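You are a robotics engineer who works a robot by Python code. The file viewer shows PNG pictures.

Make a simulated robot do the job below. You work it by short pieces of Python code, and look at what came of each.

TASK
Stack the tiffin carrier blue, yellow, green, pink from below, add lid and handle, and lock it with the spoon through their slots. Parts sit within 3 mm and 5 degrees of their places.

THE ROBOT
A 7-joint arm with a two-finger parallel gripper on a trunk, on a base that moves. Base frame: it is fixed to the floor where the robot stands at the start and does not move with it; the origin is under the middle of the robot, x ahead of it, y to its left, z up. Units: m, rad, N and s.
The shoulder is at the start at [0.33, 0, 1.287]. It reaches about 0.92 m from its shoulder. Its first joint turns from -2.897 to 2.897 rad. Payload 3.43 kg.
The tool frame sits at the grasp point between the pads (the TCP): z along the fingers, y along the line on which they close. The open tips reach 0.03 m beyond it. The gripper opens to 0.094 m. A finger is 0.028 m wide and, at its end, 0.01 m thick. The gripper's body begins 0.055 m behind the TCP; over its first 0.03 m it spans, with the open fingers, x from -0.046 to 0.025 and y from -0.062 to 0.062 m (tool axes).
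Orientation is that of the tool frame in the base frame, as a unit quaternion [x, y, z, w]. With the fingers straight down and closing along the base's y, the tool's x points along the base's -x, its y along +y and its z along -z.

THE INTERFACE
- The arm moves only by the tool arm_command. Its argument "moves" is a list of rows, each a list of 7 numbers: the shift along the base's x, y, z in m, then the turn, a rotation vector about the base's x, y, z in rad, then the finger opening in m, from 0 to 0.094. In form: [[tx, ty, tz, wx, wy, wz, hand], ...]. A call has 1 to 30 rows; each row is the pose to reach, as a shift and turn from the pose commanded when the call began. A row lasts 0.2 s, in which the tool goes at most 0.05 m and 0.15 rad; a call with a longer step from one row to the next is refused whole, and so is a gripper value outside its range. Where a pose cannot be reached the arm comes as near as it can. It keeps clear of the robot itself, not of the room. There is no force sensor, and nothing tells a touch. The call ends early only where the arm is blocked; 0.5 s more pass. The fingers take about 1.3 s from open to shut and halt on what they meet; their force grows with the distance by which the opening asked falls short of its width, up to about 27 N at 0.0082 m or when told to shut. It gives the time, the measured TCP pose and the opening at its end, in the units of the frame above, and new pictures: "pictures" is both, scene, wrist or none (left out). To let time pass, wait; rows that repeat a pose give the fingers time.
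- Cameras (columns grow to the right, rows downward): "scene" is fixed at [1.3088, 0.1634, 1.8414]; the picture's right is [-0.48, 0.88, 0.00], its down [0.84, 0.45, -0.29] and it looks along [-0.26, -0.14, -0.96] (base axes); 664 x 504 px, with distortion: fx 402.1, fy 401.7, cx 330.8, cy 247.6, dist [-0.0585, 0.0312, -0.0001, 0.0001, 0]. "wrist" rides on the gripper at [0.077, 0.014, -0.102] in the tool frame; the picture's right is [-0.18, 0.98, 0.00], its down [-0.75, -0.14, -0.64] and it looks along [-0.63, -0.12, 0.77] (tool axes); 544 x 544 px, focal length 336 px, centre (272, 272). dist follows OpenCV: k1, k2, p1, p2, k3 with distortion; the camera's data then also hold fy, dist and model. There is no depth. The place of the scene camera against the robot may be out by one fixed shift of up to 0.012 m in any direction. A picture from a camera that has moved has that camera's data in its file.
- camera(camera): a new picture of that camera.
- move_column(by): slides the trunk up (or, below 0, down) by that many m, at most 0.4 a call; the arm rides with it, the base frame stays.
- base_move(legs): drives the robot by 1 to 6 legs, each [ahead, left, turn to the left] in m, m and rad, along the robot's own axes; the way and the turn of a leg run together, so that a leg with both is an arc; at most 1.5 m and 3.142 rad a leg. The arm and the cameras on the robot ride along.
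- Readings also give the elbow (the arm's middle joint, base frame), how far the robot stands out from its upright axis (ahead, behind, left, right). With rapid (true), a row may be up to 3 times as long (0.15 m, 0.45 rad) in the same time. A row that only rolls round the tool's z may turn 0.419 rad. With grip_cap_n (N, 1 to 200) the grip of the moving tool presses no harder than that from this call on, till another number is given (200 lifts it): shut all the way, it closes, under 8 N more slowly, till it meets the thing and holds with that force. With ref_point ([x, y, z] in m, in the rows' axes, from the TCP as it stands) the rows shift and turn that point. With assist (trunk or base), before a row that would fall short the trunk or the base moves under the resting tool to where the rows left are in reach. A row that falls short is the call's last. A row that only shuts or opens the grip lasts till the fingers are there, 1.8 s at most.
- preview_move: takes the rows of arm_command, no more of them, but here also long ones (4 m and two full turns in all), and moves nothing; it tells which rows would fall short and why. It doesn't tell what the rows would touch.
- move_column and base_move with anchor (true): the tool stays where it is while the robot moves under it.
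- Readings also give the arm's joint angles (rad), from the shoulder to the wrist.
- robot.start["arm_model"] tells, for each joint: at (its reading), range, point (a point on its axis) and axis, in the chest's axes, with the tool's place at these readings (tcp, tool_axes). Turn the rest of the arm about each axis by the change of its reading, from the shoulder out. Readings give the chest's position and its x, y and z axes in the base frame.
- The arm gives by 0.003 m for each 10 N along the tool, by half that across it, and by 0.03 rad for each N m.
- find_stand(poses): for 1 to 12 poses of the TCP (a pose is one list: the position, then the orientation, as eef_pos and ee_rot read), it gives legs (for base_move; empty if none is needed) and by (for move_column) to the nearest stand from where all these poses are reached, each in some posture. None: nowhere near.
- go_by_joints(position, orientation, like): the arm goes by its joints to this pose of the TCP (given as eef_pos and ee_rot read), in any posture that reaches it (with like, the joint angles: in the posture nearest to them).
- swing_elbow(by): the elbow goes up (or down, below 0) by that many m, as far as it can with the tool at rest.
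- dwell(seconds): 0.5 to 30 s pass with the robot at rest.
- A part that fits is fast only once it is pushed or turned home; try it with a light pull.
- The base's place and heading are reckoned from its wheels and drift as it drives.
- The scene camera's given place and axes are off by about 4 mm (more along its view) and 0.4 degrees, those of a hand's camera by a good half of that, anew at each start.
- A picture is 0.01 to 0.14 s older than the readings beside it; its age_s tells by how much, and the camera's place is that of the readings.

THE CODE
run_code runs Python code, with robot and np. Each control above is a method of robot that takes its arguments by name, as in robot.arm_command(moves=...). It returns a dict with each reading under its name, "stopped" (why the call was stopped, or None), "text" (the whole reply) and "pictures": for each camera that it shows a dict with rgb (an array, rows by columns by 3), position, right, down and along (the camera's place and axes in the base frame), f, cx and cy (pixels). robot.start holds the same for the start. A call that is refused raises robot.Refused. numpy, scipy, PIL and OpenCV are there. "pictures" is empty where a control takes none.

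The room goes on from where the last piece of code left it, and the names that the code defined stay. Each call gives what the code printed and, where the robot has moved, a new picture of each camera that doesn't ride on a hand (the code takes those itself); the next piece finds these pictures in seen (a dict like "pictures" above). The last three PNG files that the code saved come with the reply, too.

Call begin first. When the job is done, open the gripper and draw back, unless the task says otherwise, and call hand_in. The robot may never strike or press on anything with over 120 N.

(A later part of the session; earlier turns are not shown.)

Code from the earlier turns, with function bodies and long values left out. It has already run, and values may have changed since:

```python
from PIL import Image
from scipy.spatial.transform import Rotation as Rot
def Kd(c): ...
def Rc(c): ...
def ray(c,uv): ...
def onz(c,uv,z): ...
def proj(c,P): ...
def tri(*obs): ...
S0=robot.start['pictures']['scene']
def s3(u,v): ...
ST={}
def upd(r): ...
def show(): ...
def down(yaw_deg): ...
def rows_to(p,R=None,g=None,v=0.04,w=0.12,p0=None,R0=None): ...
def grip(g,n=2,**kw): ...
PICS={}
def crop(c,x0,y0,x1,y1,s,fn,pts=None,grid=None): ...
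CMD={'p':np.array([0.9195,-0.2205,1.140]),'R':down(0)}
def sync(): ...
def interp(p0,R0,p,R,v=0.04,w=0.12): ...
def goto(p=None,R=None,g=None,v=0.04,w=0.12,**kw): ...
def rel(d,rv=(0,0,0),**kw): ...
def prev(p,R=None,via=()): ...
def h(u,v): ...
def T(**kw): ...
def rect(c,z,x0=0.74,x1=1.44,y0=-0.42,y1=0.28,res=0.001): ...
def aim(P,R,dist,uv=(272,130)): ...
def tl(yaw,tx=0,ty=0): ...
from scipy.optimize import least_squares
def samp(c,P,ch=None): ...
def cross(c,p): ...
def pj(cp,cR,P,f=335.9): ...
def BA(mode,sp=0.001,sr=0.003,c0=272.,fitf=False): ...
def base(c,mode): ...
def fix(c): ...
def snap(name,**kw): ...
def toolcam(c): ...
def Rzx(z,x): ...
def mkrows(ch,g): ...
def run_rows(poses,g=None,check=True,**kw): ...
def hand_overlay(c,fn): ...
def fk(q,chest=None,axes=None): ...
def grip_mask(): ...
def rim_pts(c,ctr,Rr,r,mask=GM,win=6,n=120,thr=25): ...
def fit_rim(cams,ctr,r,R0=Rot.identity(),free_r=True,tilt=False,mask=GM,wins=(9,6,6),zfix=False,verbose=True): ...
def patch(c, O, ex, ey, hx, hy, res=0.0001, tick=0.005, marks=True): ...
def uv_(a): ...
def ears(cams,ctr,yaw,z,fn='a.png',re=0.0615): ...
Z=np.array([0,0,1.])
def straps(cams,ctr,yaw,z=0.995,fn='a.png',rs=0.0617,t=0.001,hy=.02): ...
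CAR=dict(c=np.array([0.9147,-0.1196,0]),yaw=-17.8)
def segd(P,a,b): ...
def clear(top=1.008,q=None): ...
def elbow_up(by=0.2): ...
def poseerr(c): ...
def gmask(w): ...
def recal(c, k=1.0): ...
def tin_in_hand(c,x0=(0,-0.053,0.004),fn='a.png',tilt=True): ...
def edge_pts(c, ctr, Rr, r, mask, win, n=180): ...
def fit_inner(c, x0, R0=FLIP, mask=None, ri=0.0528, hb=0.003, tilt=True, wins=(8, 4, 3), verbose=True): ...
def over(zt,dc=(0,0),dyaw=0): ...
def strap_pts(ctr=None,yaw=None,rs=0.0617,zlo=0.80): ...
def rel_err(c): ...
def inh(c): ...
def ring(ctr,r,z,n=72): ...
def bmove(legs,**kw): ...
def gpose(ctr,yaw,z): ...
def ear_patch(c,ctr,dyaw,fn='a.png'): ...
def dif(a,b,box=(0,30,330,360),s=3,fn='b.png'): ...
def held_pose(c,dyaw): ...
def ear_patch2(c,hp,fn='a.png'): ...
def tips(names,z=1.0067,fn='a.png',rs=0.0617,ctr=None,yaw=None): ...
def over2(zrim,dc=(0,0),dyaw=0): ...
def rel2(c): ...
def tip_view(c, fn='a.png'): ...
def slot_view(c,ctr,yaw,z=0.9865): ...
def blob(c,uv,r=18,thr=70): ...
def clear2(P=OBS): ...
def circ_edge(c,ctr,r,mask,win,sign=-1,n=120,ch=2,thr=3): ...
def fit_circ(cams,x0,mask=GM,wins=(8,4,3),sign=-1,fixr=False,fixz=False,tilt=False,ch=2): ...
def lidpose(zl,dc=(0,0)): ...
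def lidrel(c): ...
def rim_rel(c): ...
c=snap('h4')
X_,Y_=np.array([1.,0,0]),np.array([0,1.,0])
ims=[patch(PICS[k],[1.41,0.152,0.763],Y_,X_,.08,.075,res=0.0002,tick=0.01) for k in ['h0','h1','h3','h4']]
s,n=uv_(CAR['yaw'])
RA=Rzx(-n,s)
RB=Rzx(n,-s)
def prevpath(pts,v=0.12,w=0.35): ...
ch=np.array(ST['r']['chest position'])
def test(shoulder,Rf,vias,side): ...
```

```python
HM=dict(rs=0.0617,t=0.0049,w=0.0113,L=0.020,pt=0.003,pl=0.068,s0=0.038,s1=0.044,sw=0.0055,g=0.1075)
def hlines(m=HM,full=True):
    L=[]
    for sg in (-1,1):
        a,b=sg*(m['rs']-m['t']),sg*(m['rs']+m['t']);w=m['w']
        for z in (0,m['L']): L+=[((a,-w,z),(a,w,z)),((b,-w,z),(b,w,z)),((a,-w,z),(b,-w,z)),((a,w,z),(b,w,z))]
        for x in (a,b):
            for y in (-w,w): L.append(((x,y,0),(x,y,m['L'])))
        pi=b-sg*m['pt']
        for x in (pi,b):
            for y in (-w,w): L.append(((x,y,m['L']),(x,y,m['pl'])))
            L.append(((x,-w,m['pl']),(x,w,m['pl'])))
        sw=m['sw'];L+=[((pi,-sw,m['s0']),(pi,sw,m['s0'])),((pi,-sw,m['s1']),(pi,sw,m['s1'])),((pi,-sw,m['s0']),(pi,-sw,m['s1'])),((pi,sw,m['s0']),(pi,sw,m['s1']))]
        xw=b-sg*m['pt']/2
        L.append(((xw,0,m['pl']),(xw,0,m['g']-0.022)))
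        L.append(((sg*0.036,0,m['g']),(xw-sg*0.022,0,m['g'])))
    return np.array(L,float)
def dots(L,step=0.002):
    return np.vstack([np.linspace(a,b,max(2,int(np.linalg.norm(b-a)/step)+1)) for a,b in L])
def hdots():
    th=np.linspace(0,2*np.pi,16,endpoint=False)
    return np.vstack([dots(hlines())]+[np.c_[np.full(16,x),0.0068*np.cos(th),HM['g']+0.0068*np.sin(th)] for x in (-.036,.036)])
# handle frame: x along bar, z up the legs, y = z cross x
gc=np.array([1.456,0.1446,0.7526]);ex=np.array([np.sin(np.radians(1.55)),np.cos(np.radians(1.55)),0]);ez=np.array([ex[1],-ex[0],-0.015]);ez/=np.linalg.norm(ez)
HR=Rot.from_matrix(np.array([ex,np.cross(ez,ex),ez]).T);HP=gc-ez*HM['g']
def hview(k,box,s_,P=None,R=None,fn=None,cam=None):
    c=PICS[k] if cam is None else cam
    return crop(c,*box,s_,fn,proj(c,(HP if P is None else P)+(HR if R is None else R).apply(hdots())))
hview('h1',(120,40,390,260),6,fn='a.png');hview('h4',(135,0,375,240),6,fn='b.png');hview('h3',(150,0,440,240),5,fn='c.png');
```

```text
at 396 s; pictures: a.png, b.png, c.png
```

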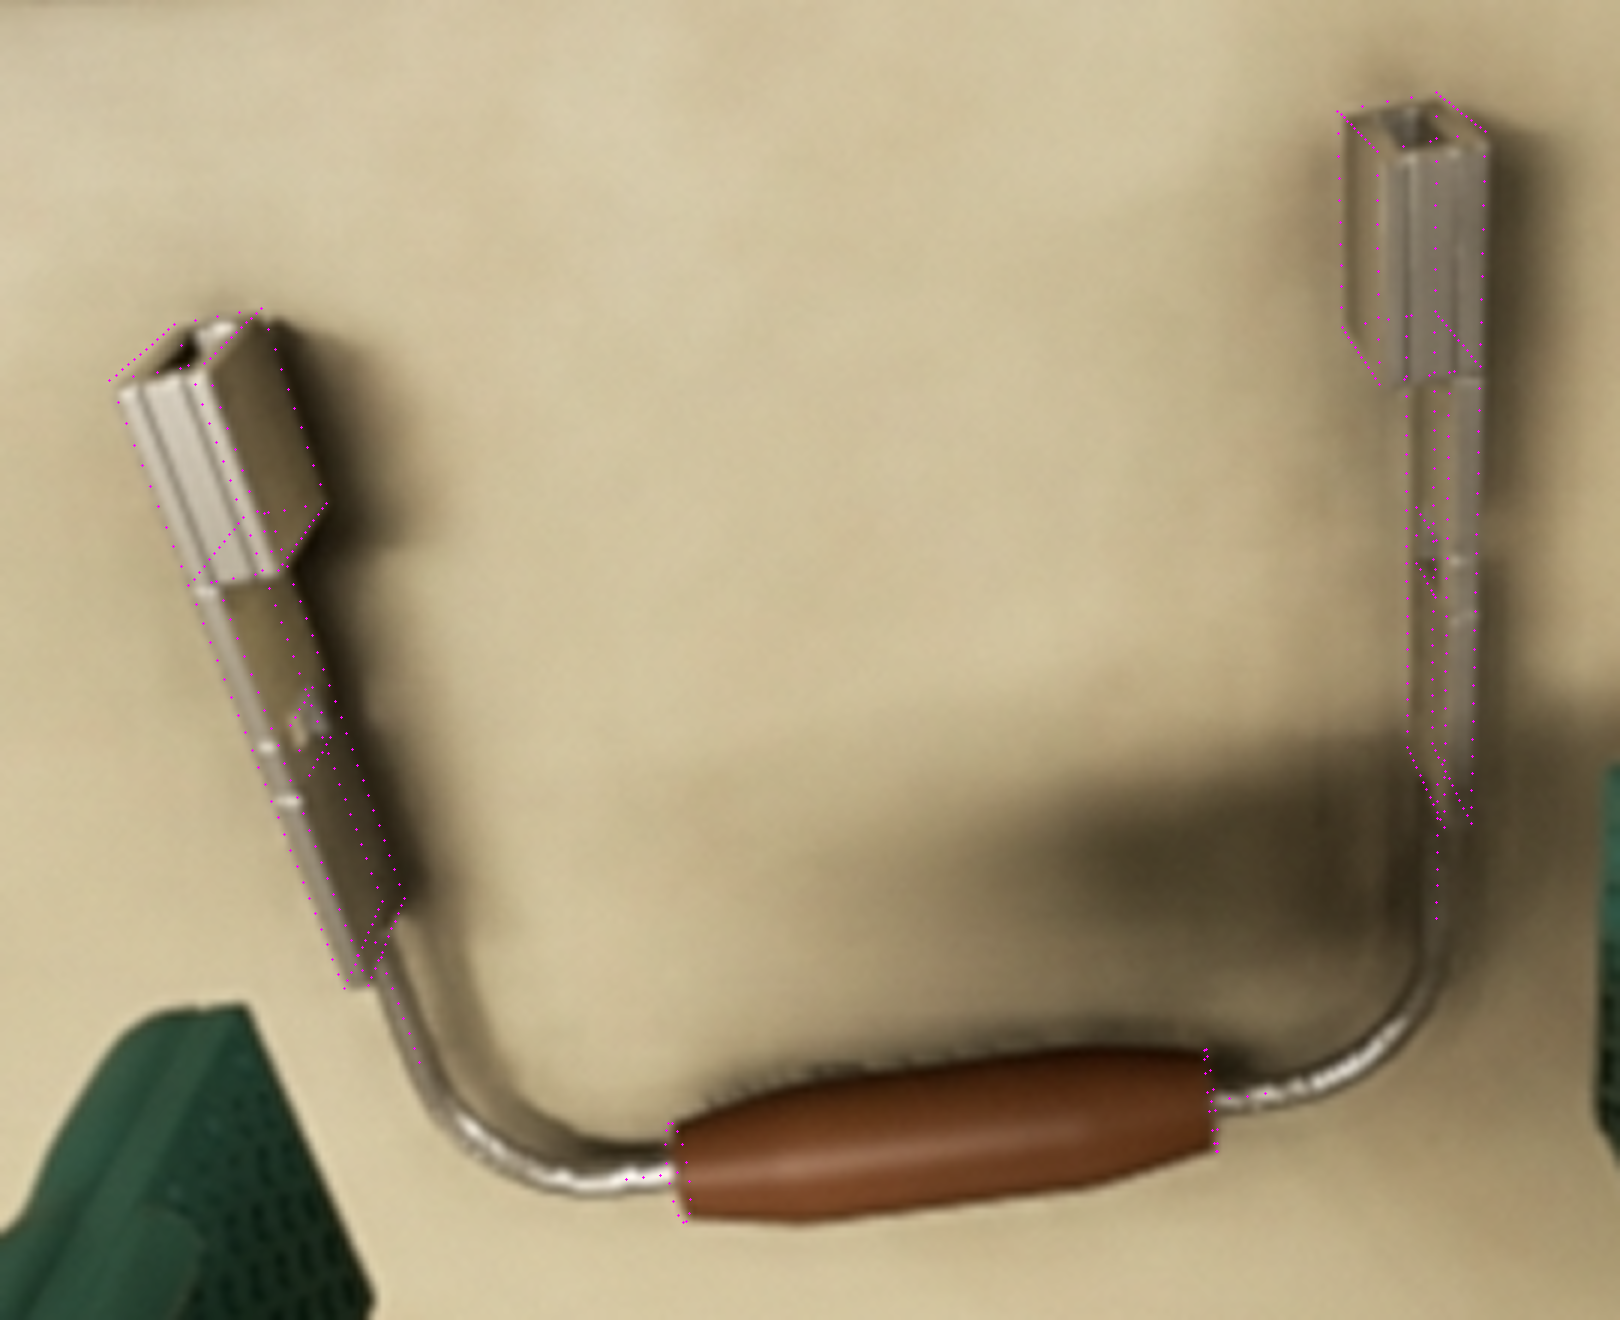

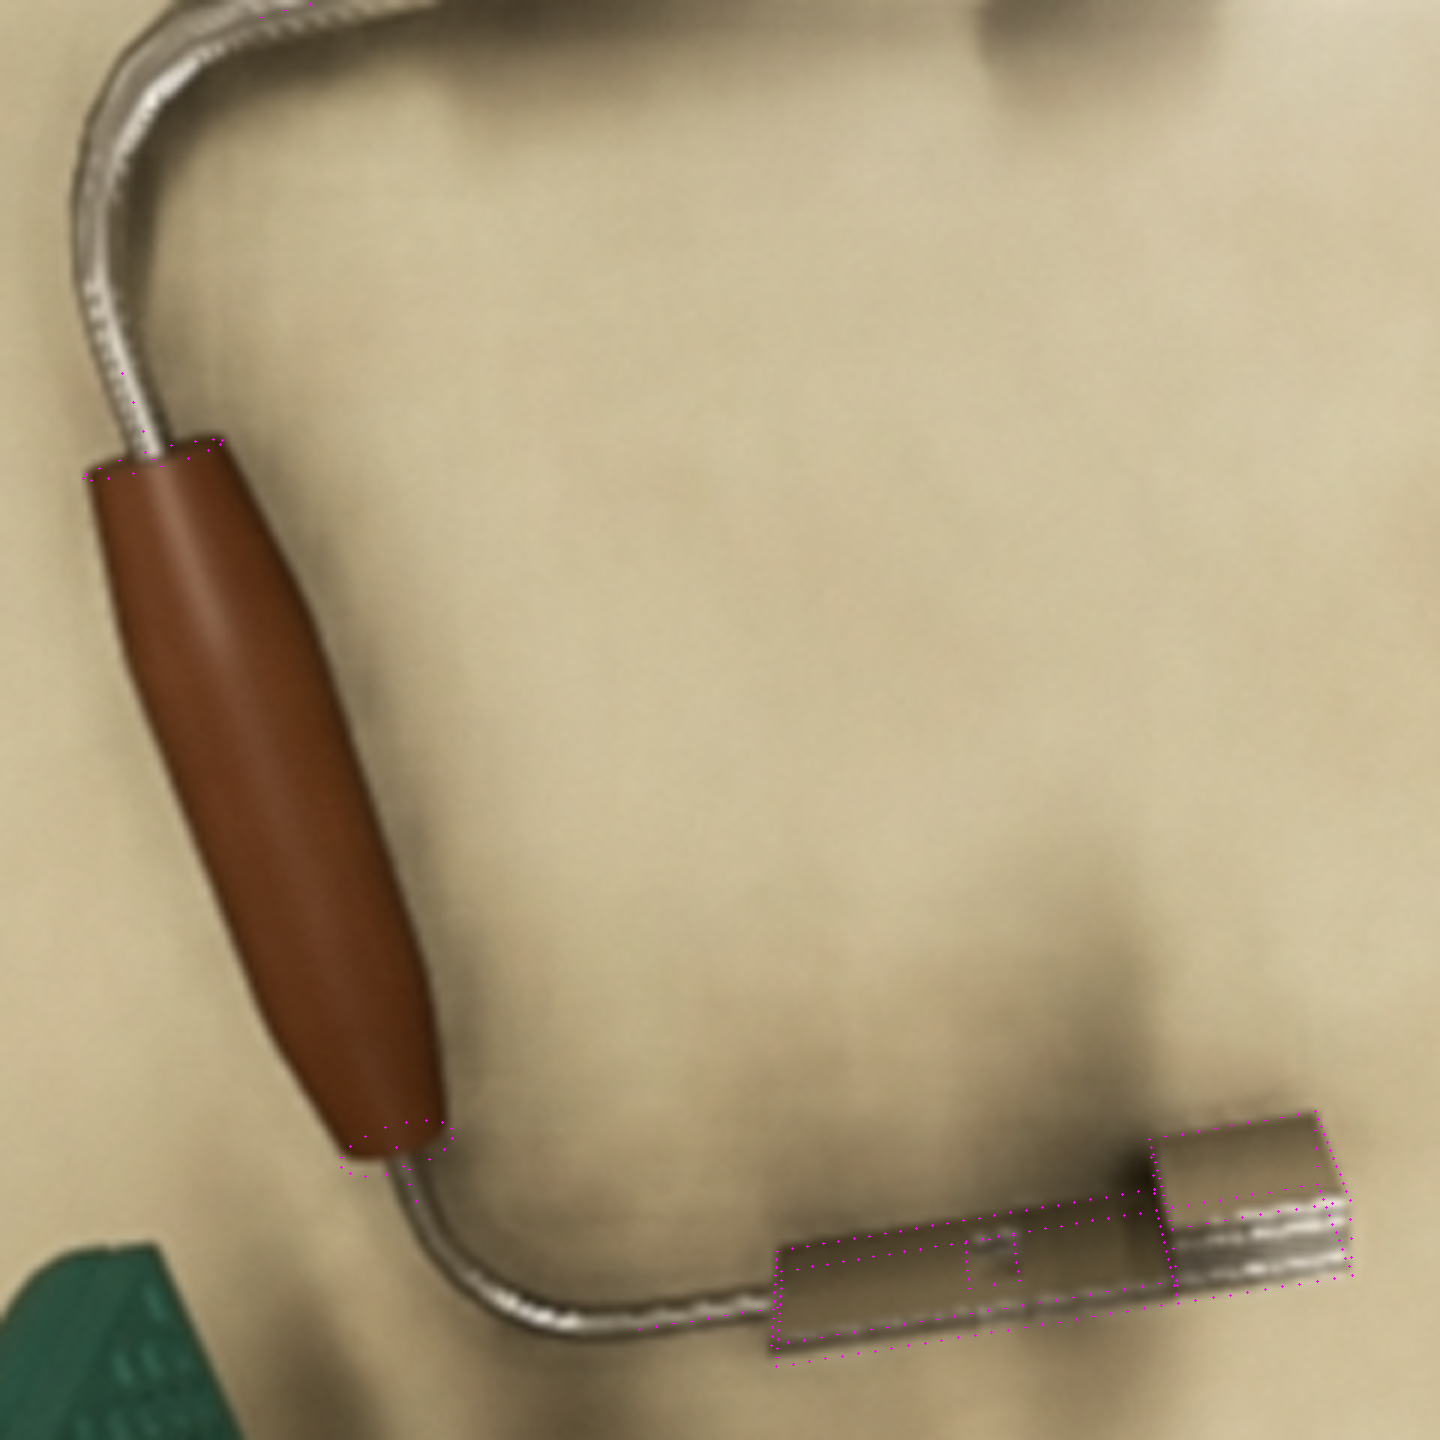

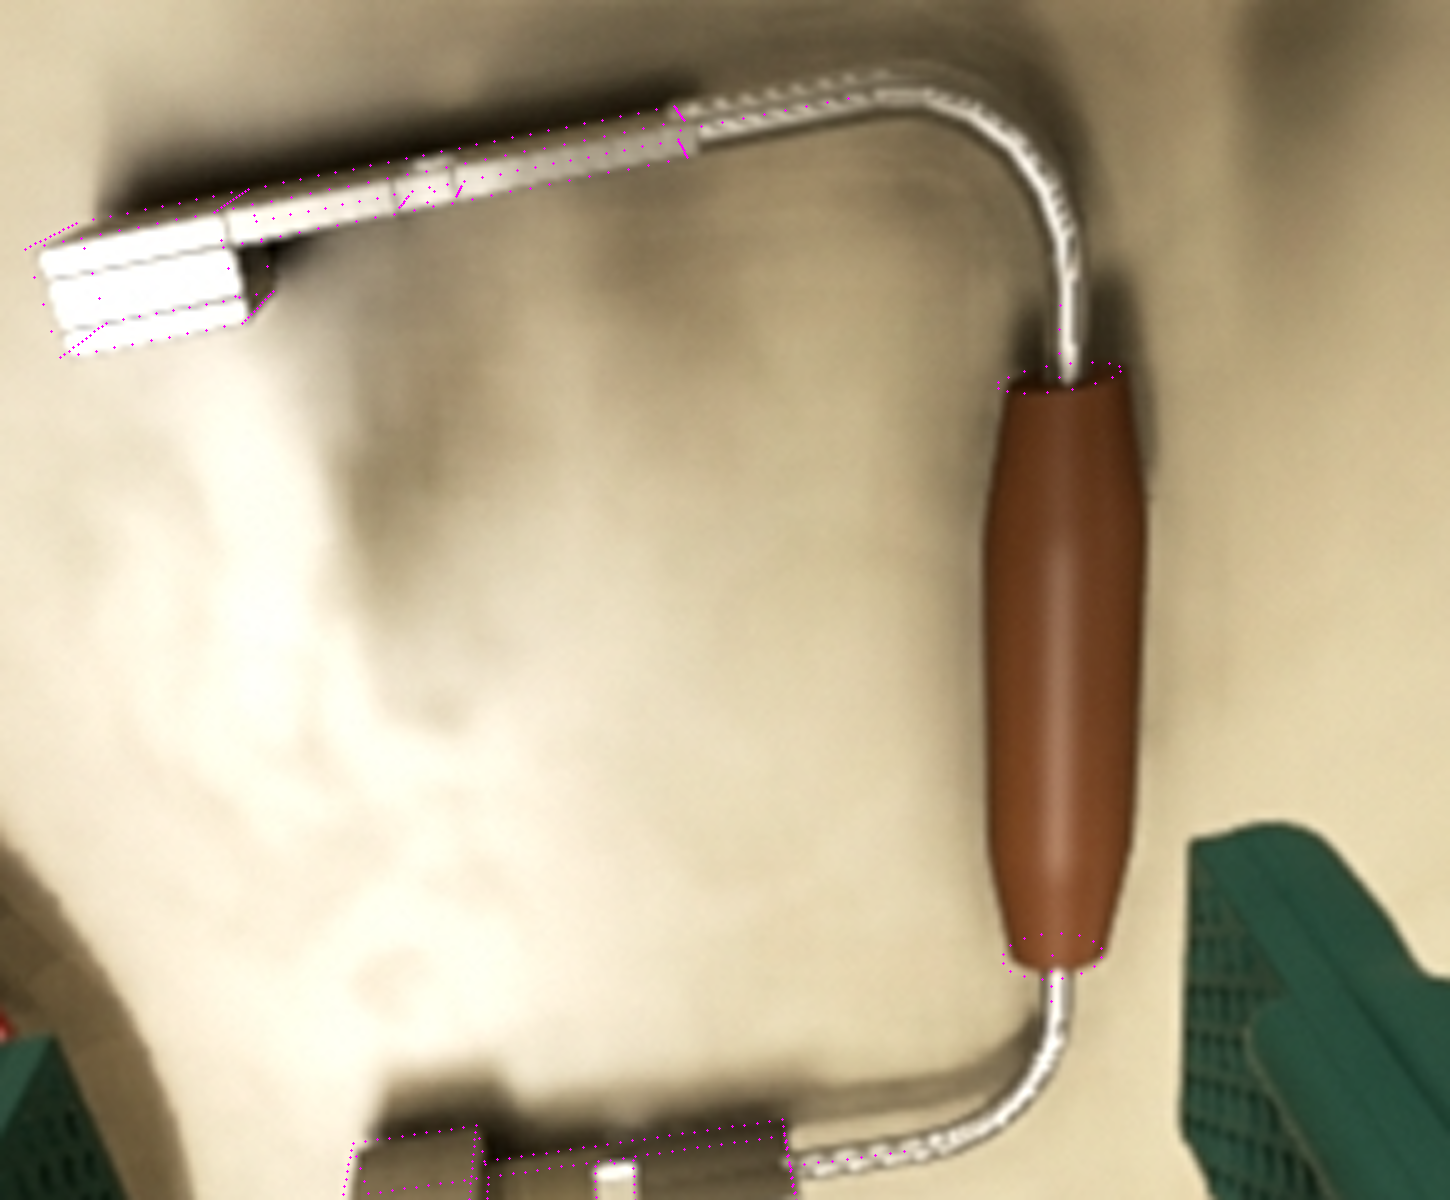

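```python
HM.update(g=0.1068,L=0.0196,s0=0.0373,s1=0.0432,pl=0.0675)
def hdots():
    th=np.linspace(0,2*np.pi,16,endpoint=False)
    return np.vstack([dots(hlines())]+[np.c_[np.full(16,x),0.0063*np.cos(th),HM['g']+0.0063*np.sin(th)] for x in (-.035,.035)])
gc=gc+[0.0002,0,0];HP=gc-ez*HM['g']
RH=down(-91.55);GH=gc-0.008*ex;GH[2]=0
goto(GH+Z*0.84,RH,g=0.045,v=0.02);c=snap('h5',save=False);poseerr(c);recal(c,0.7);clear2()
goto(GH+Z*0.79,RH,v=0.01);c=snap('h6',save=False);poseerr(c);recal(c,0.6)
goto(GH+Z*0.7745,RH,v=0.005);c=snap('h7');poseerr(c);show()
hview('h7',(0,0,400,370),4,fn='a.png');
```

```text
true-cmd [-0.0007  0.0012 -0.0003] [0.0026 0.0001 0.0016]
clear2 {'upper': 0.154, 'fore': 0.143, 'hm': 0.229, 'hand': 0.254} elbow [1.1453 0.2217 1.1281] j [-0.735, 1.267, 1.618, 0.881, -1.361, -1.342, 1.419]
true-cmd [ 0.0014 -0.0002  0.0026] [0.0027 0.0009 0.0015]
true-cmd [-0.      0.0005  0.0003] [-0.0073 -0.0026  0.0014]
t 401.7 p [1.4561 0.1363 0.7752] q [ 0.716  0.698 -0.002  0.004] w 0.0449 
 j [-0.672, 1.166, 1.599, 0.714, -1.323, -1.246, 1.51] elbow [1.1484, 0.1931, 1.0951] base [0.5305, 0.0117, 0.002] chest [0.8582, 0.0126, 1.2405]
at 402 s; pictures: scene, h7.png, a.png
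```

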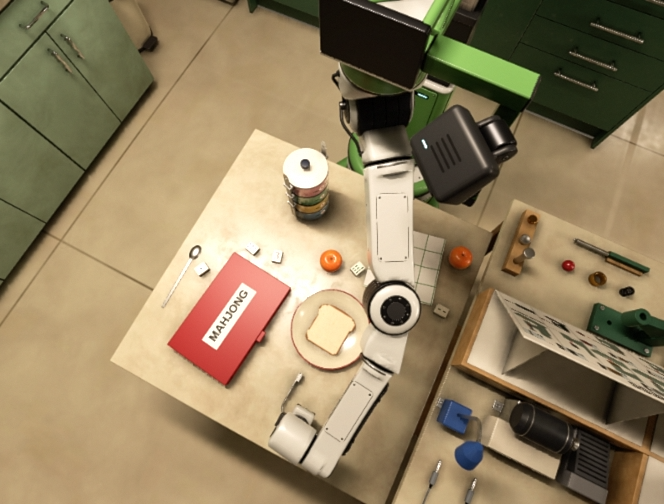

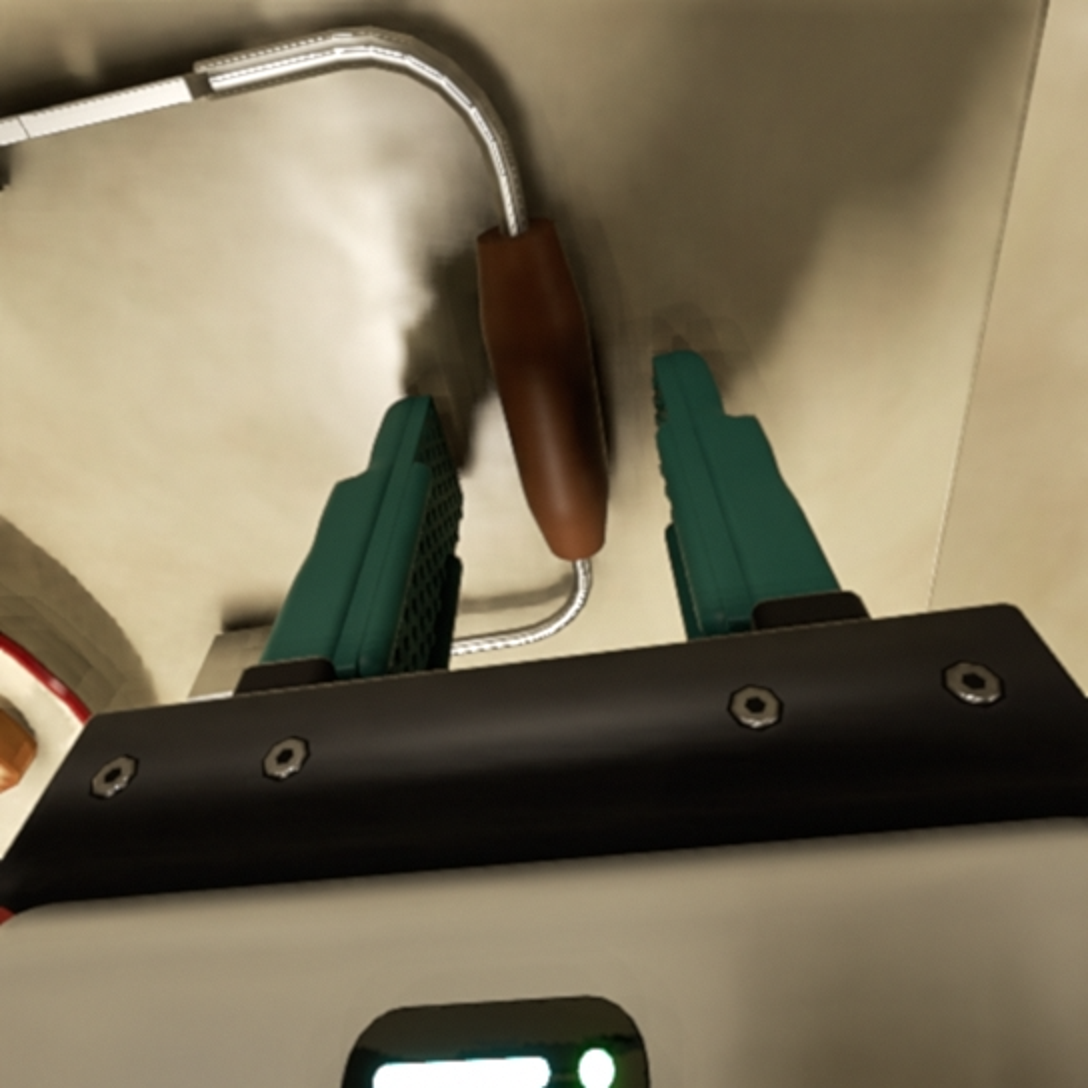

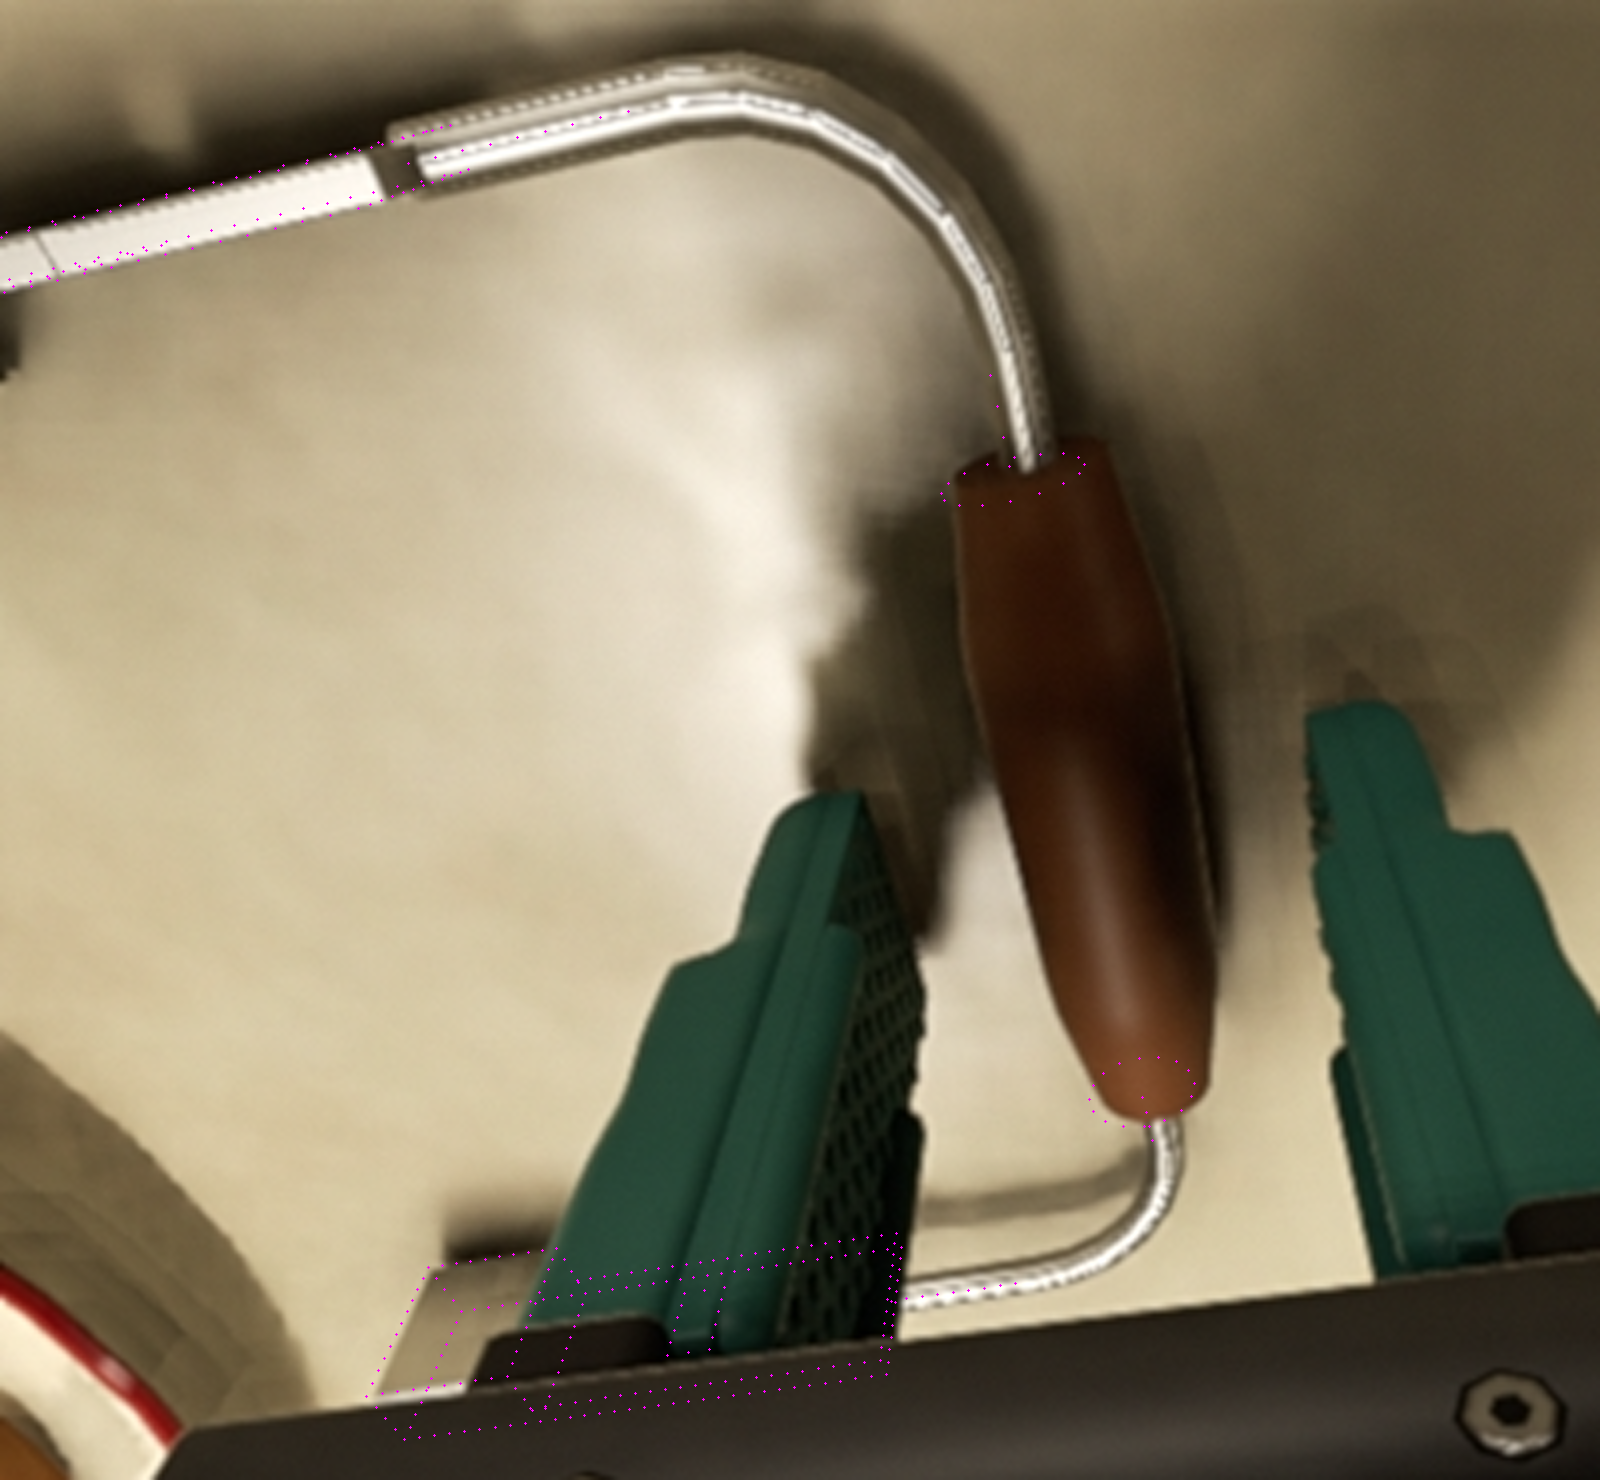

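```python
rel([0.0006,0,-0.0015])
grip(0.026);grip(0.0);print(ST['w'])
c=snap('h8',save=False);poseerr(c);print(c['P'])
rel([0,0,0.03],v=0.006)
c=snap('h9');print(ST['w'])
dif('h8','h9',(0,0,400,370),4,'a.png');
```

```text
0.0187
true-cmd [-0.001   0.0006 -0.    ] [-0.0087 -0.0022  0.0023]
[1.4556 0.1372 0.773 ]
0.0187
at 407 s; pictures: scene, h9.png, a.png
```

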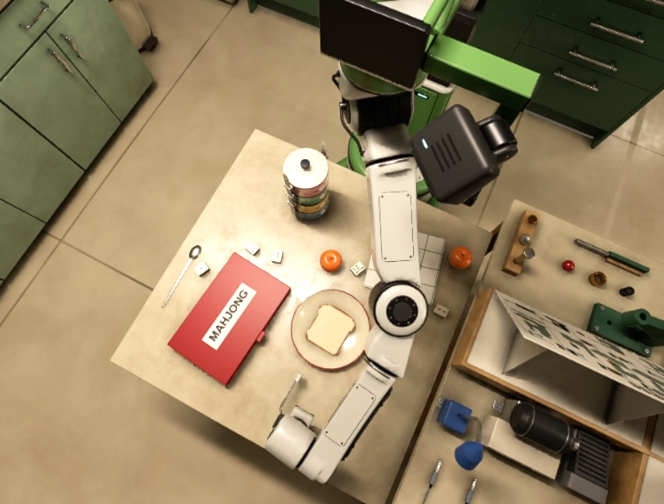

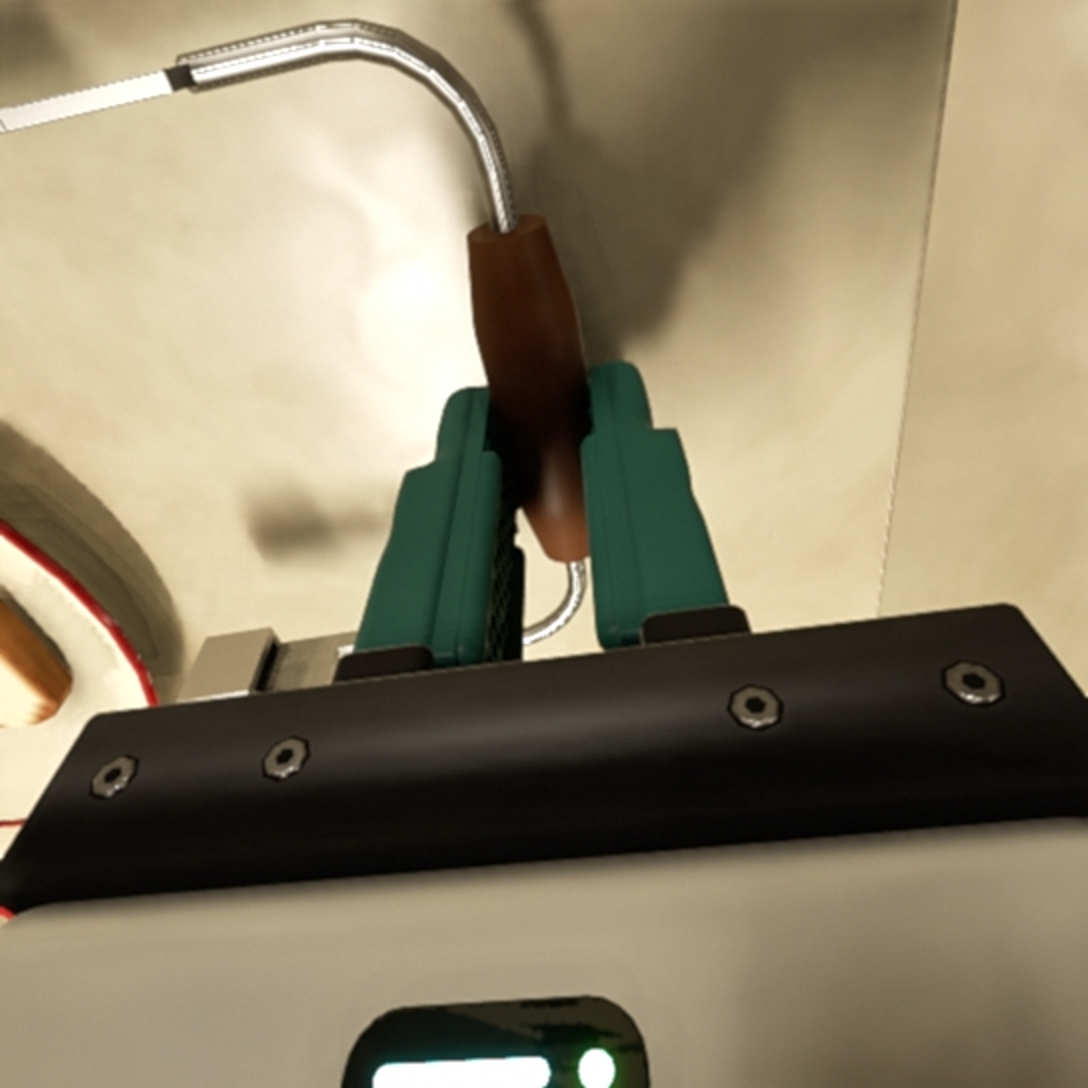

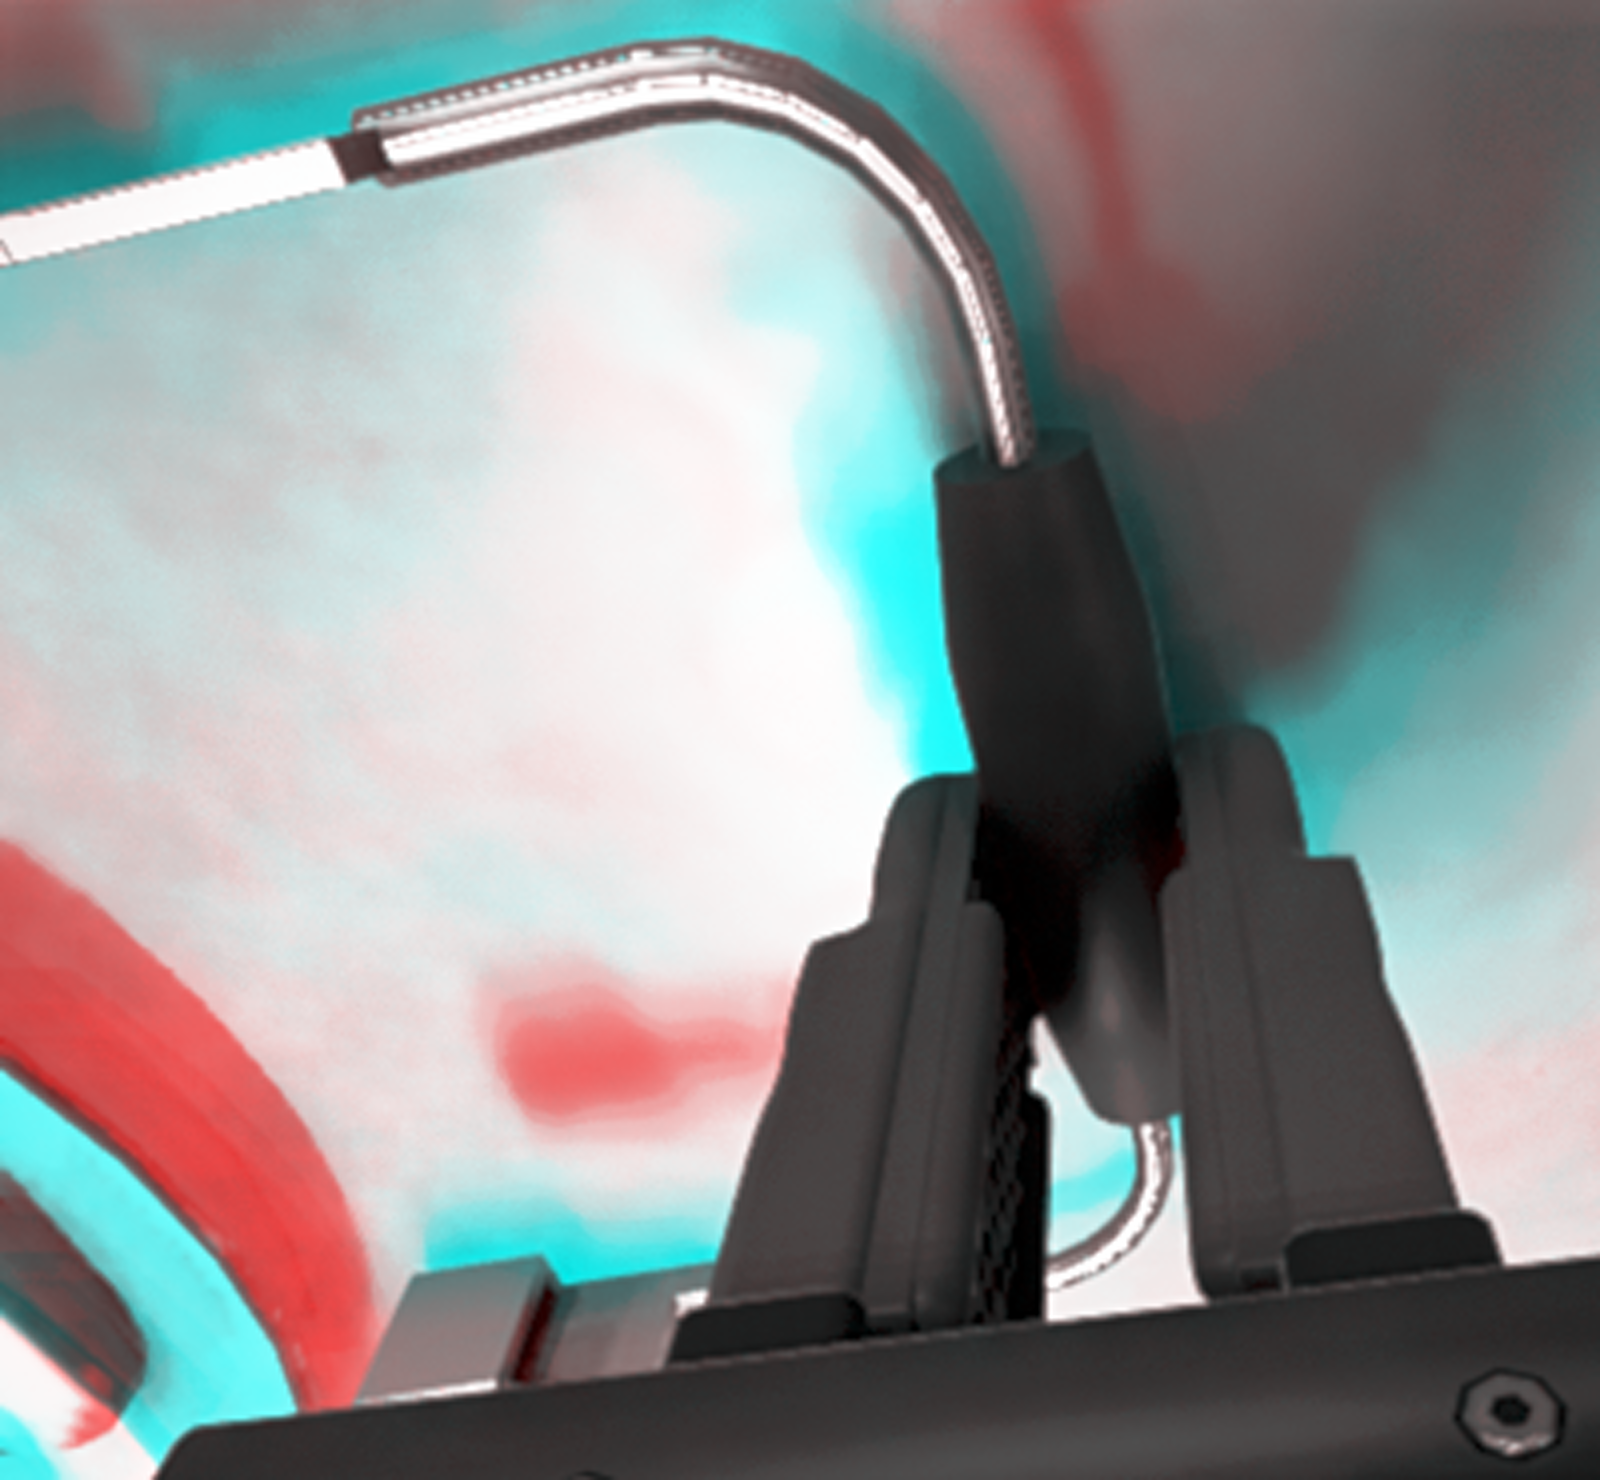

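```python
c8=PICS['h8'];P0=c8['R'].inv().apply(HP-c8['P']);R0=c8['R'].inv()*HR;print(P0,R0.as_matrix())
def q4(X,Y): return ((X+.5)/4-.5,(Y+.5)/4-.5)
m=HM;a_,b_=m['rs']-m['t'],m['rs']+m['t'];w=m['w']
HPTS=[((b_,w,m['pl']),q4(329,137)),((b_-.003,w,m['pl']),q4(345,183)),((b_-.003,w,m['s1']),q4(9,263)),((-a_,-w,0),q4(414,1275)),((-a_,-w,m['L']),q4(541,1255)),((-a_,w,0),q4(354,1400)),((-a_,w,m['L']),q4(497,1377)),((0.0355,0,m['g']),q4(1012,458))]
tc=toolcam(PICS['h9']);M3=np.array([p for p,_ in HPTS]);U2=np.array([u for _,u in HPTS])
def res(x):
    R=Rot.from_rotvec(x[3:])*R0;g=P0+R0.apply([0,0,m['g']])+x[:3];P=g-R.apply([0,0,m['g']])
    return np.r_[(proj(tc,P+R.apply(M3))-U2).ravel()/0.7,x[0]/0.001,(g[1]-0.0002)/0.0003,x[2]/0.0007,x[3]/0.008,x[4]/0.004,x[5]/0.008]
so=least_squares(res,np.zeros(6),x_scale=.001);x=so.x;print(x,so.fun.round(1))
HRt=Rot.from_rotvec(x[3:])*R0;HPt=P0+R0.apply([0,0,m['g']])+x[:3]-HRt.apply([0,0,m['g']]);print(HPt,HRt.as_matrix())
hview('h9',(0,0,330,370),4,HPt,HRt,'a.png',cam=tc)
rel([-0.03,0,0.10],v=0.02)
goto([1.33,0.05,1.11],v=0.03);clear();clear2()
for uv in [(250,12),(400,50),(600,140),(660,100),(150,85),(0,245),(150,45),(130,20)]: print(uv,onz(S0,uv,0.0))
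```

```text
[ 0.0078 -0.1064  0.0185] [[ 1.     -0.0087 -0.0022]
 [ 0.0023  0.0174  0.9998]
 [-0.0086 -0.9998  0.0174]]
[ 0.0013 -0.0001  0.0005  0.0126  0.0017  0.0047] [-2.6 -1.8  0.4  1.1  2.1 -0.1 -0.1 -1.3  1.5 -1.3 -0.7  1.  -0.4  1.7
  0.1  1.2  1.3  0.2  0.7  1.6  0.4  0.6]
[ 0.0096 -0.1065  0.0176] [[ 0.9999 -0.0104 -0.0068]
 [ 0.0072  0.0299  0.9995]
 [-0.0102 -0.9995  0.03  ]]
clear {'upper': 0.193, 'fore': 0.419, 'hp': 0.412, 'hm': 0.461, 'fp': 0.409, 'fm': 0.457} elbow [1.1174 0.2783 1.2034] a6 [-0.6661 -0.7458  0.0033] j [-0.897, 1.447, 1.222, 1.665, -1.477, -1.922, 0.866]
clear2 {'upper': 0.11, 'fore': 0.125, 'hm': 0.42, 'hand': 0.337} elbow [1.1174 0.2783 1.2034] j [-0.897, 1.447, 1.222, 1.665, -1.477, -1.922, 0.866]
(250, 12) [-0.2604 -1.2333  0.    ]
(400, 50) [-0.4253 -0.3213  0.    ]
(600, 140) [-0.4064  0.8752 -0.    ]
(660, 100) [-0.8205  1.0988  0.    ]
(150, 85) [ 0.4518 -1.4477 -0.    ]
(0, 245) [ 1.5724 -1.5479  0.    ]
(150, 45) [ 0.2227 -1.6185  0.    ]
(130, 20) [ 0.1255 -1.84    0.    ]
at 411 s; pictures: scene, a.png
```

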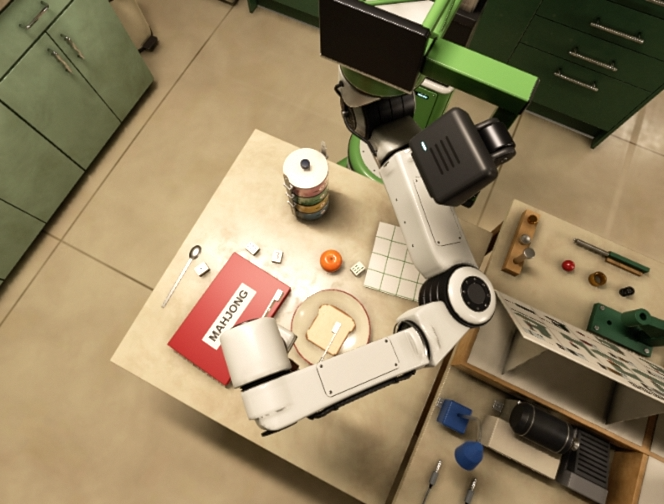

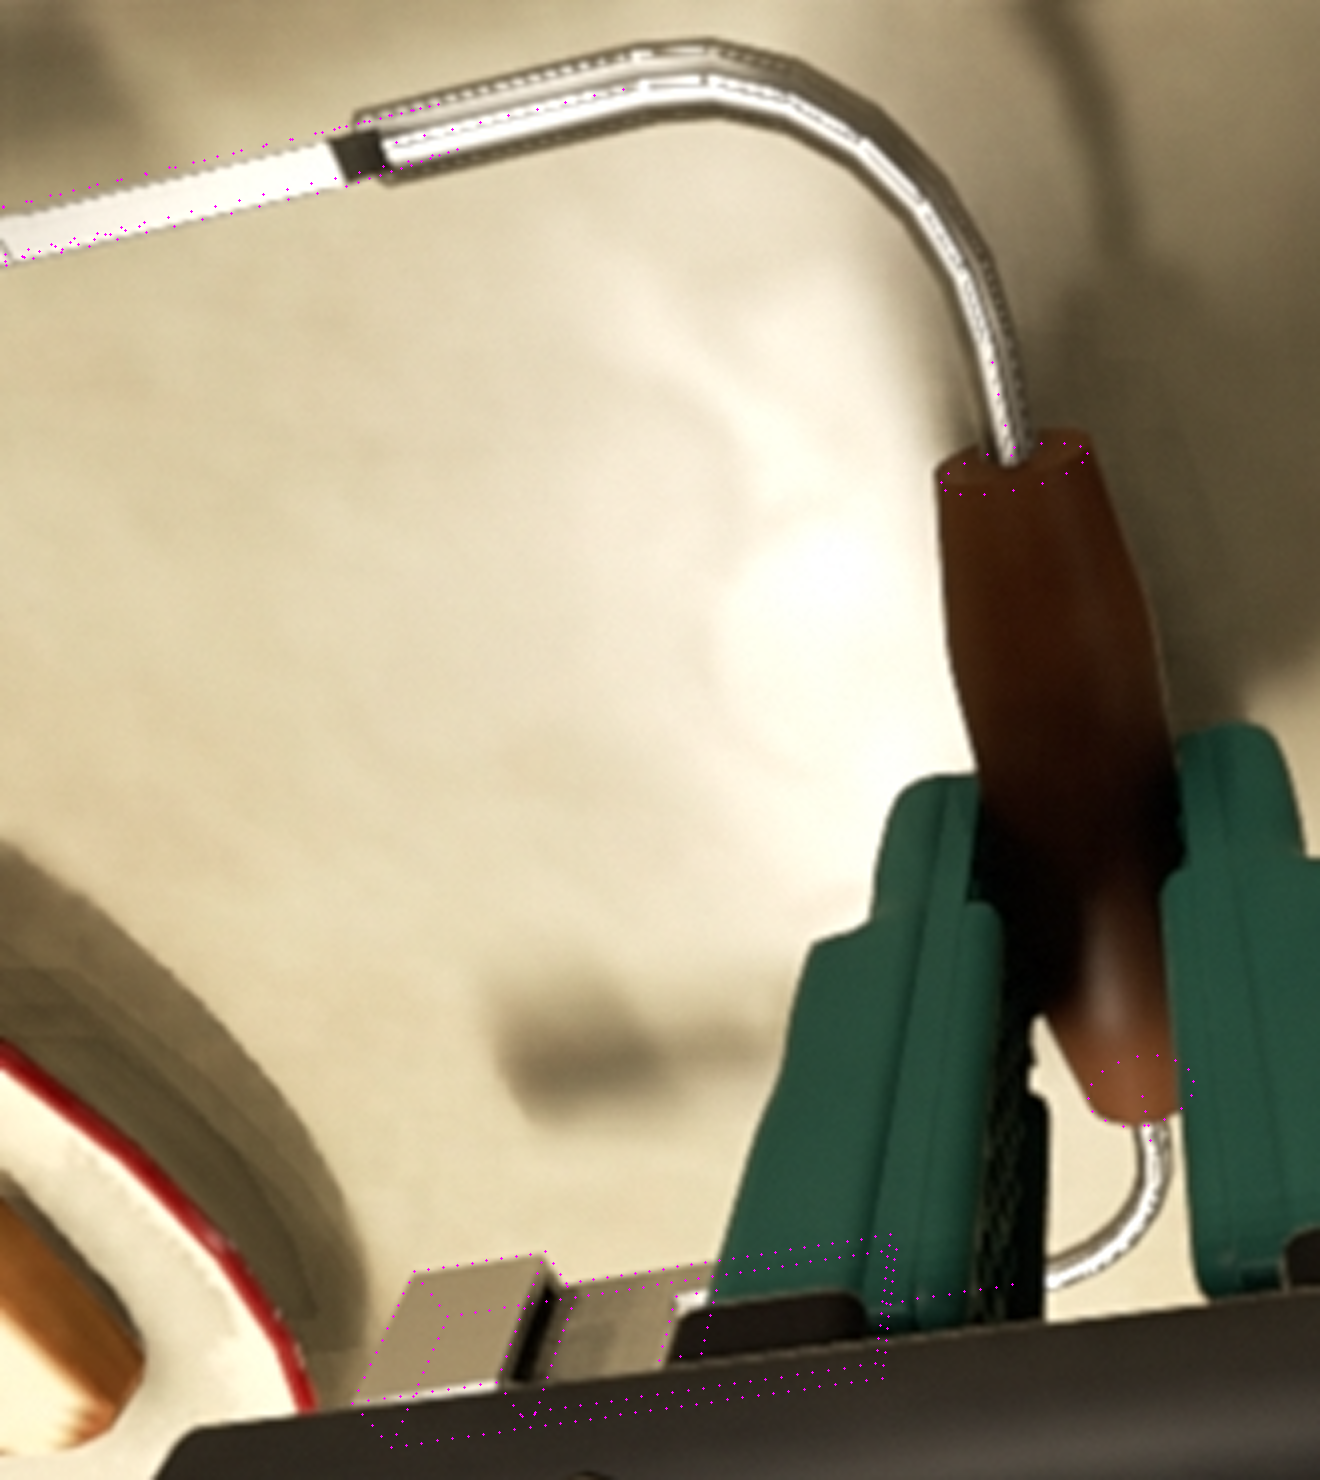

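```python
HM['pt']=0.0025
HPTS[1]=((b_-.0025,w,m['pl']),q4(345,183));HPTS[2]=((b_-.0025,w,m['s1']),q4(9,263));HPTS[-1]=((0.036,0,m['g']),q4(1012,458))
M3=np.array([p for p,_ in HPTS])
so=least_squares(res,np.zeros(6),x_scale=.001);x=so.x;print(x,so.fun.round(1))
HRt=Rot.from_rotvec(x[3:])*R0;HPt=P0+R0.apply([0,0,m['g']])+x[:3]-HRt.apply([0,0,m['g']]);print(HPt)
upd(robot.move_column(by=0.06));sync()
bmove([[-0.42,0,0]])
bmove([[0,-0.58,0]])
c=snap('h10');dif('h9','h10',(0,0,400,370),3,'a.png');
```

```text
[ 0.0009 -0.0002  0.0004  0.0104  0.0023  0.0061] [-1.6  0.4 -0.1  0.1  1.5 -1.3  0.2 -1.2  1.6 -1.1 -0.6  1.  -0.3  1.9
 -0.1  0.8  0.9 -0.   0.6  1.3  0.6  0.8]
[ 0.0093 -0.1066  0.0178]
t 415.7 p [0.9302 0.0417 1.1694] q [ 0.721  0.693 -0.002  0.004] w 0.0187 
 j [-0.897, 1.452, 1.223, 1.663, -1.482, -1.918, 0.866] elbow [0.7182, 0.2744, 1.2613] base [0.1277, 0.0098, -0.006] chest [0.4579, 0.0082, 1.2924]
[0.898, 0.45, 0.349, 0.321]
t 419.8 p [ 0.9285 -0.5478  1.168 ] q [ 0.7249  0.6889 -0.001   0.004 ] w 0.0187 
 j [-0.897, 1.452, 1.223, 1.663, -1.482, -1.918, 0.866] elbow [0.7195, -0.3149, 1.262] base [0.1275, -0.5687, -0.02] chest [0.4562, -0.5752, 1.293]
[0.898, 0.45, 0.349, 0.321]
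at 420 s; pictures: scene, h10.png, a.png
```

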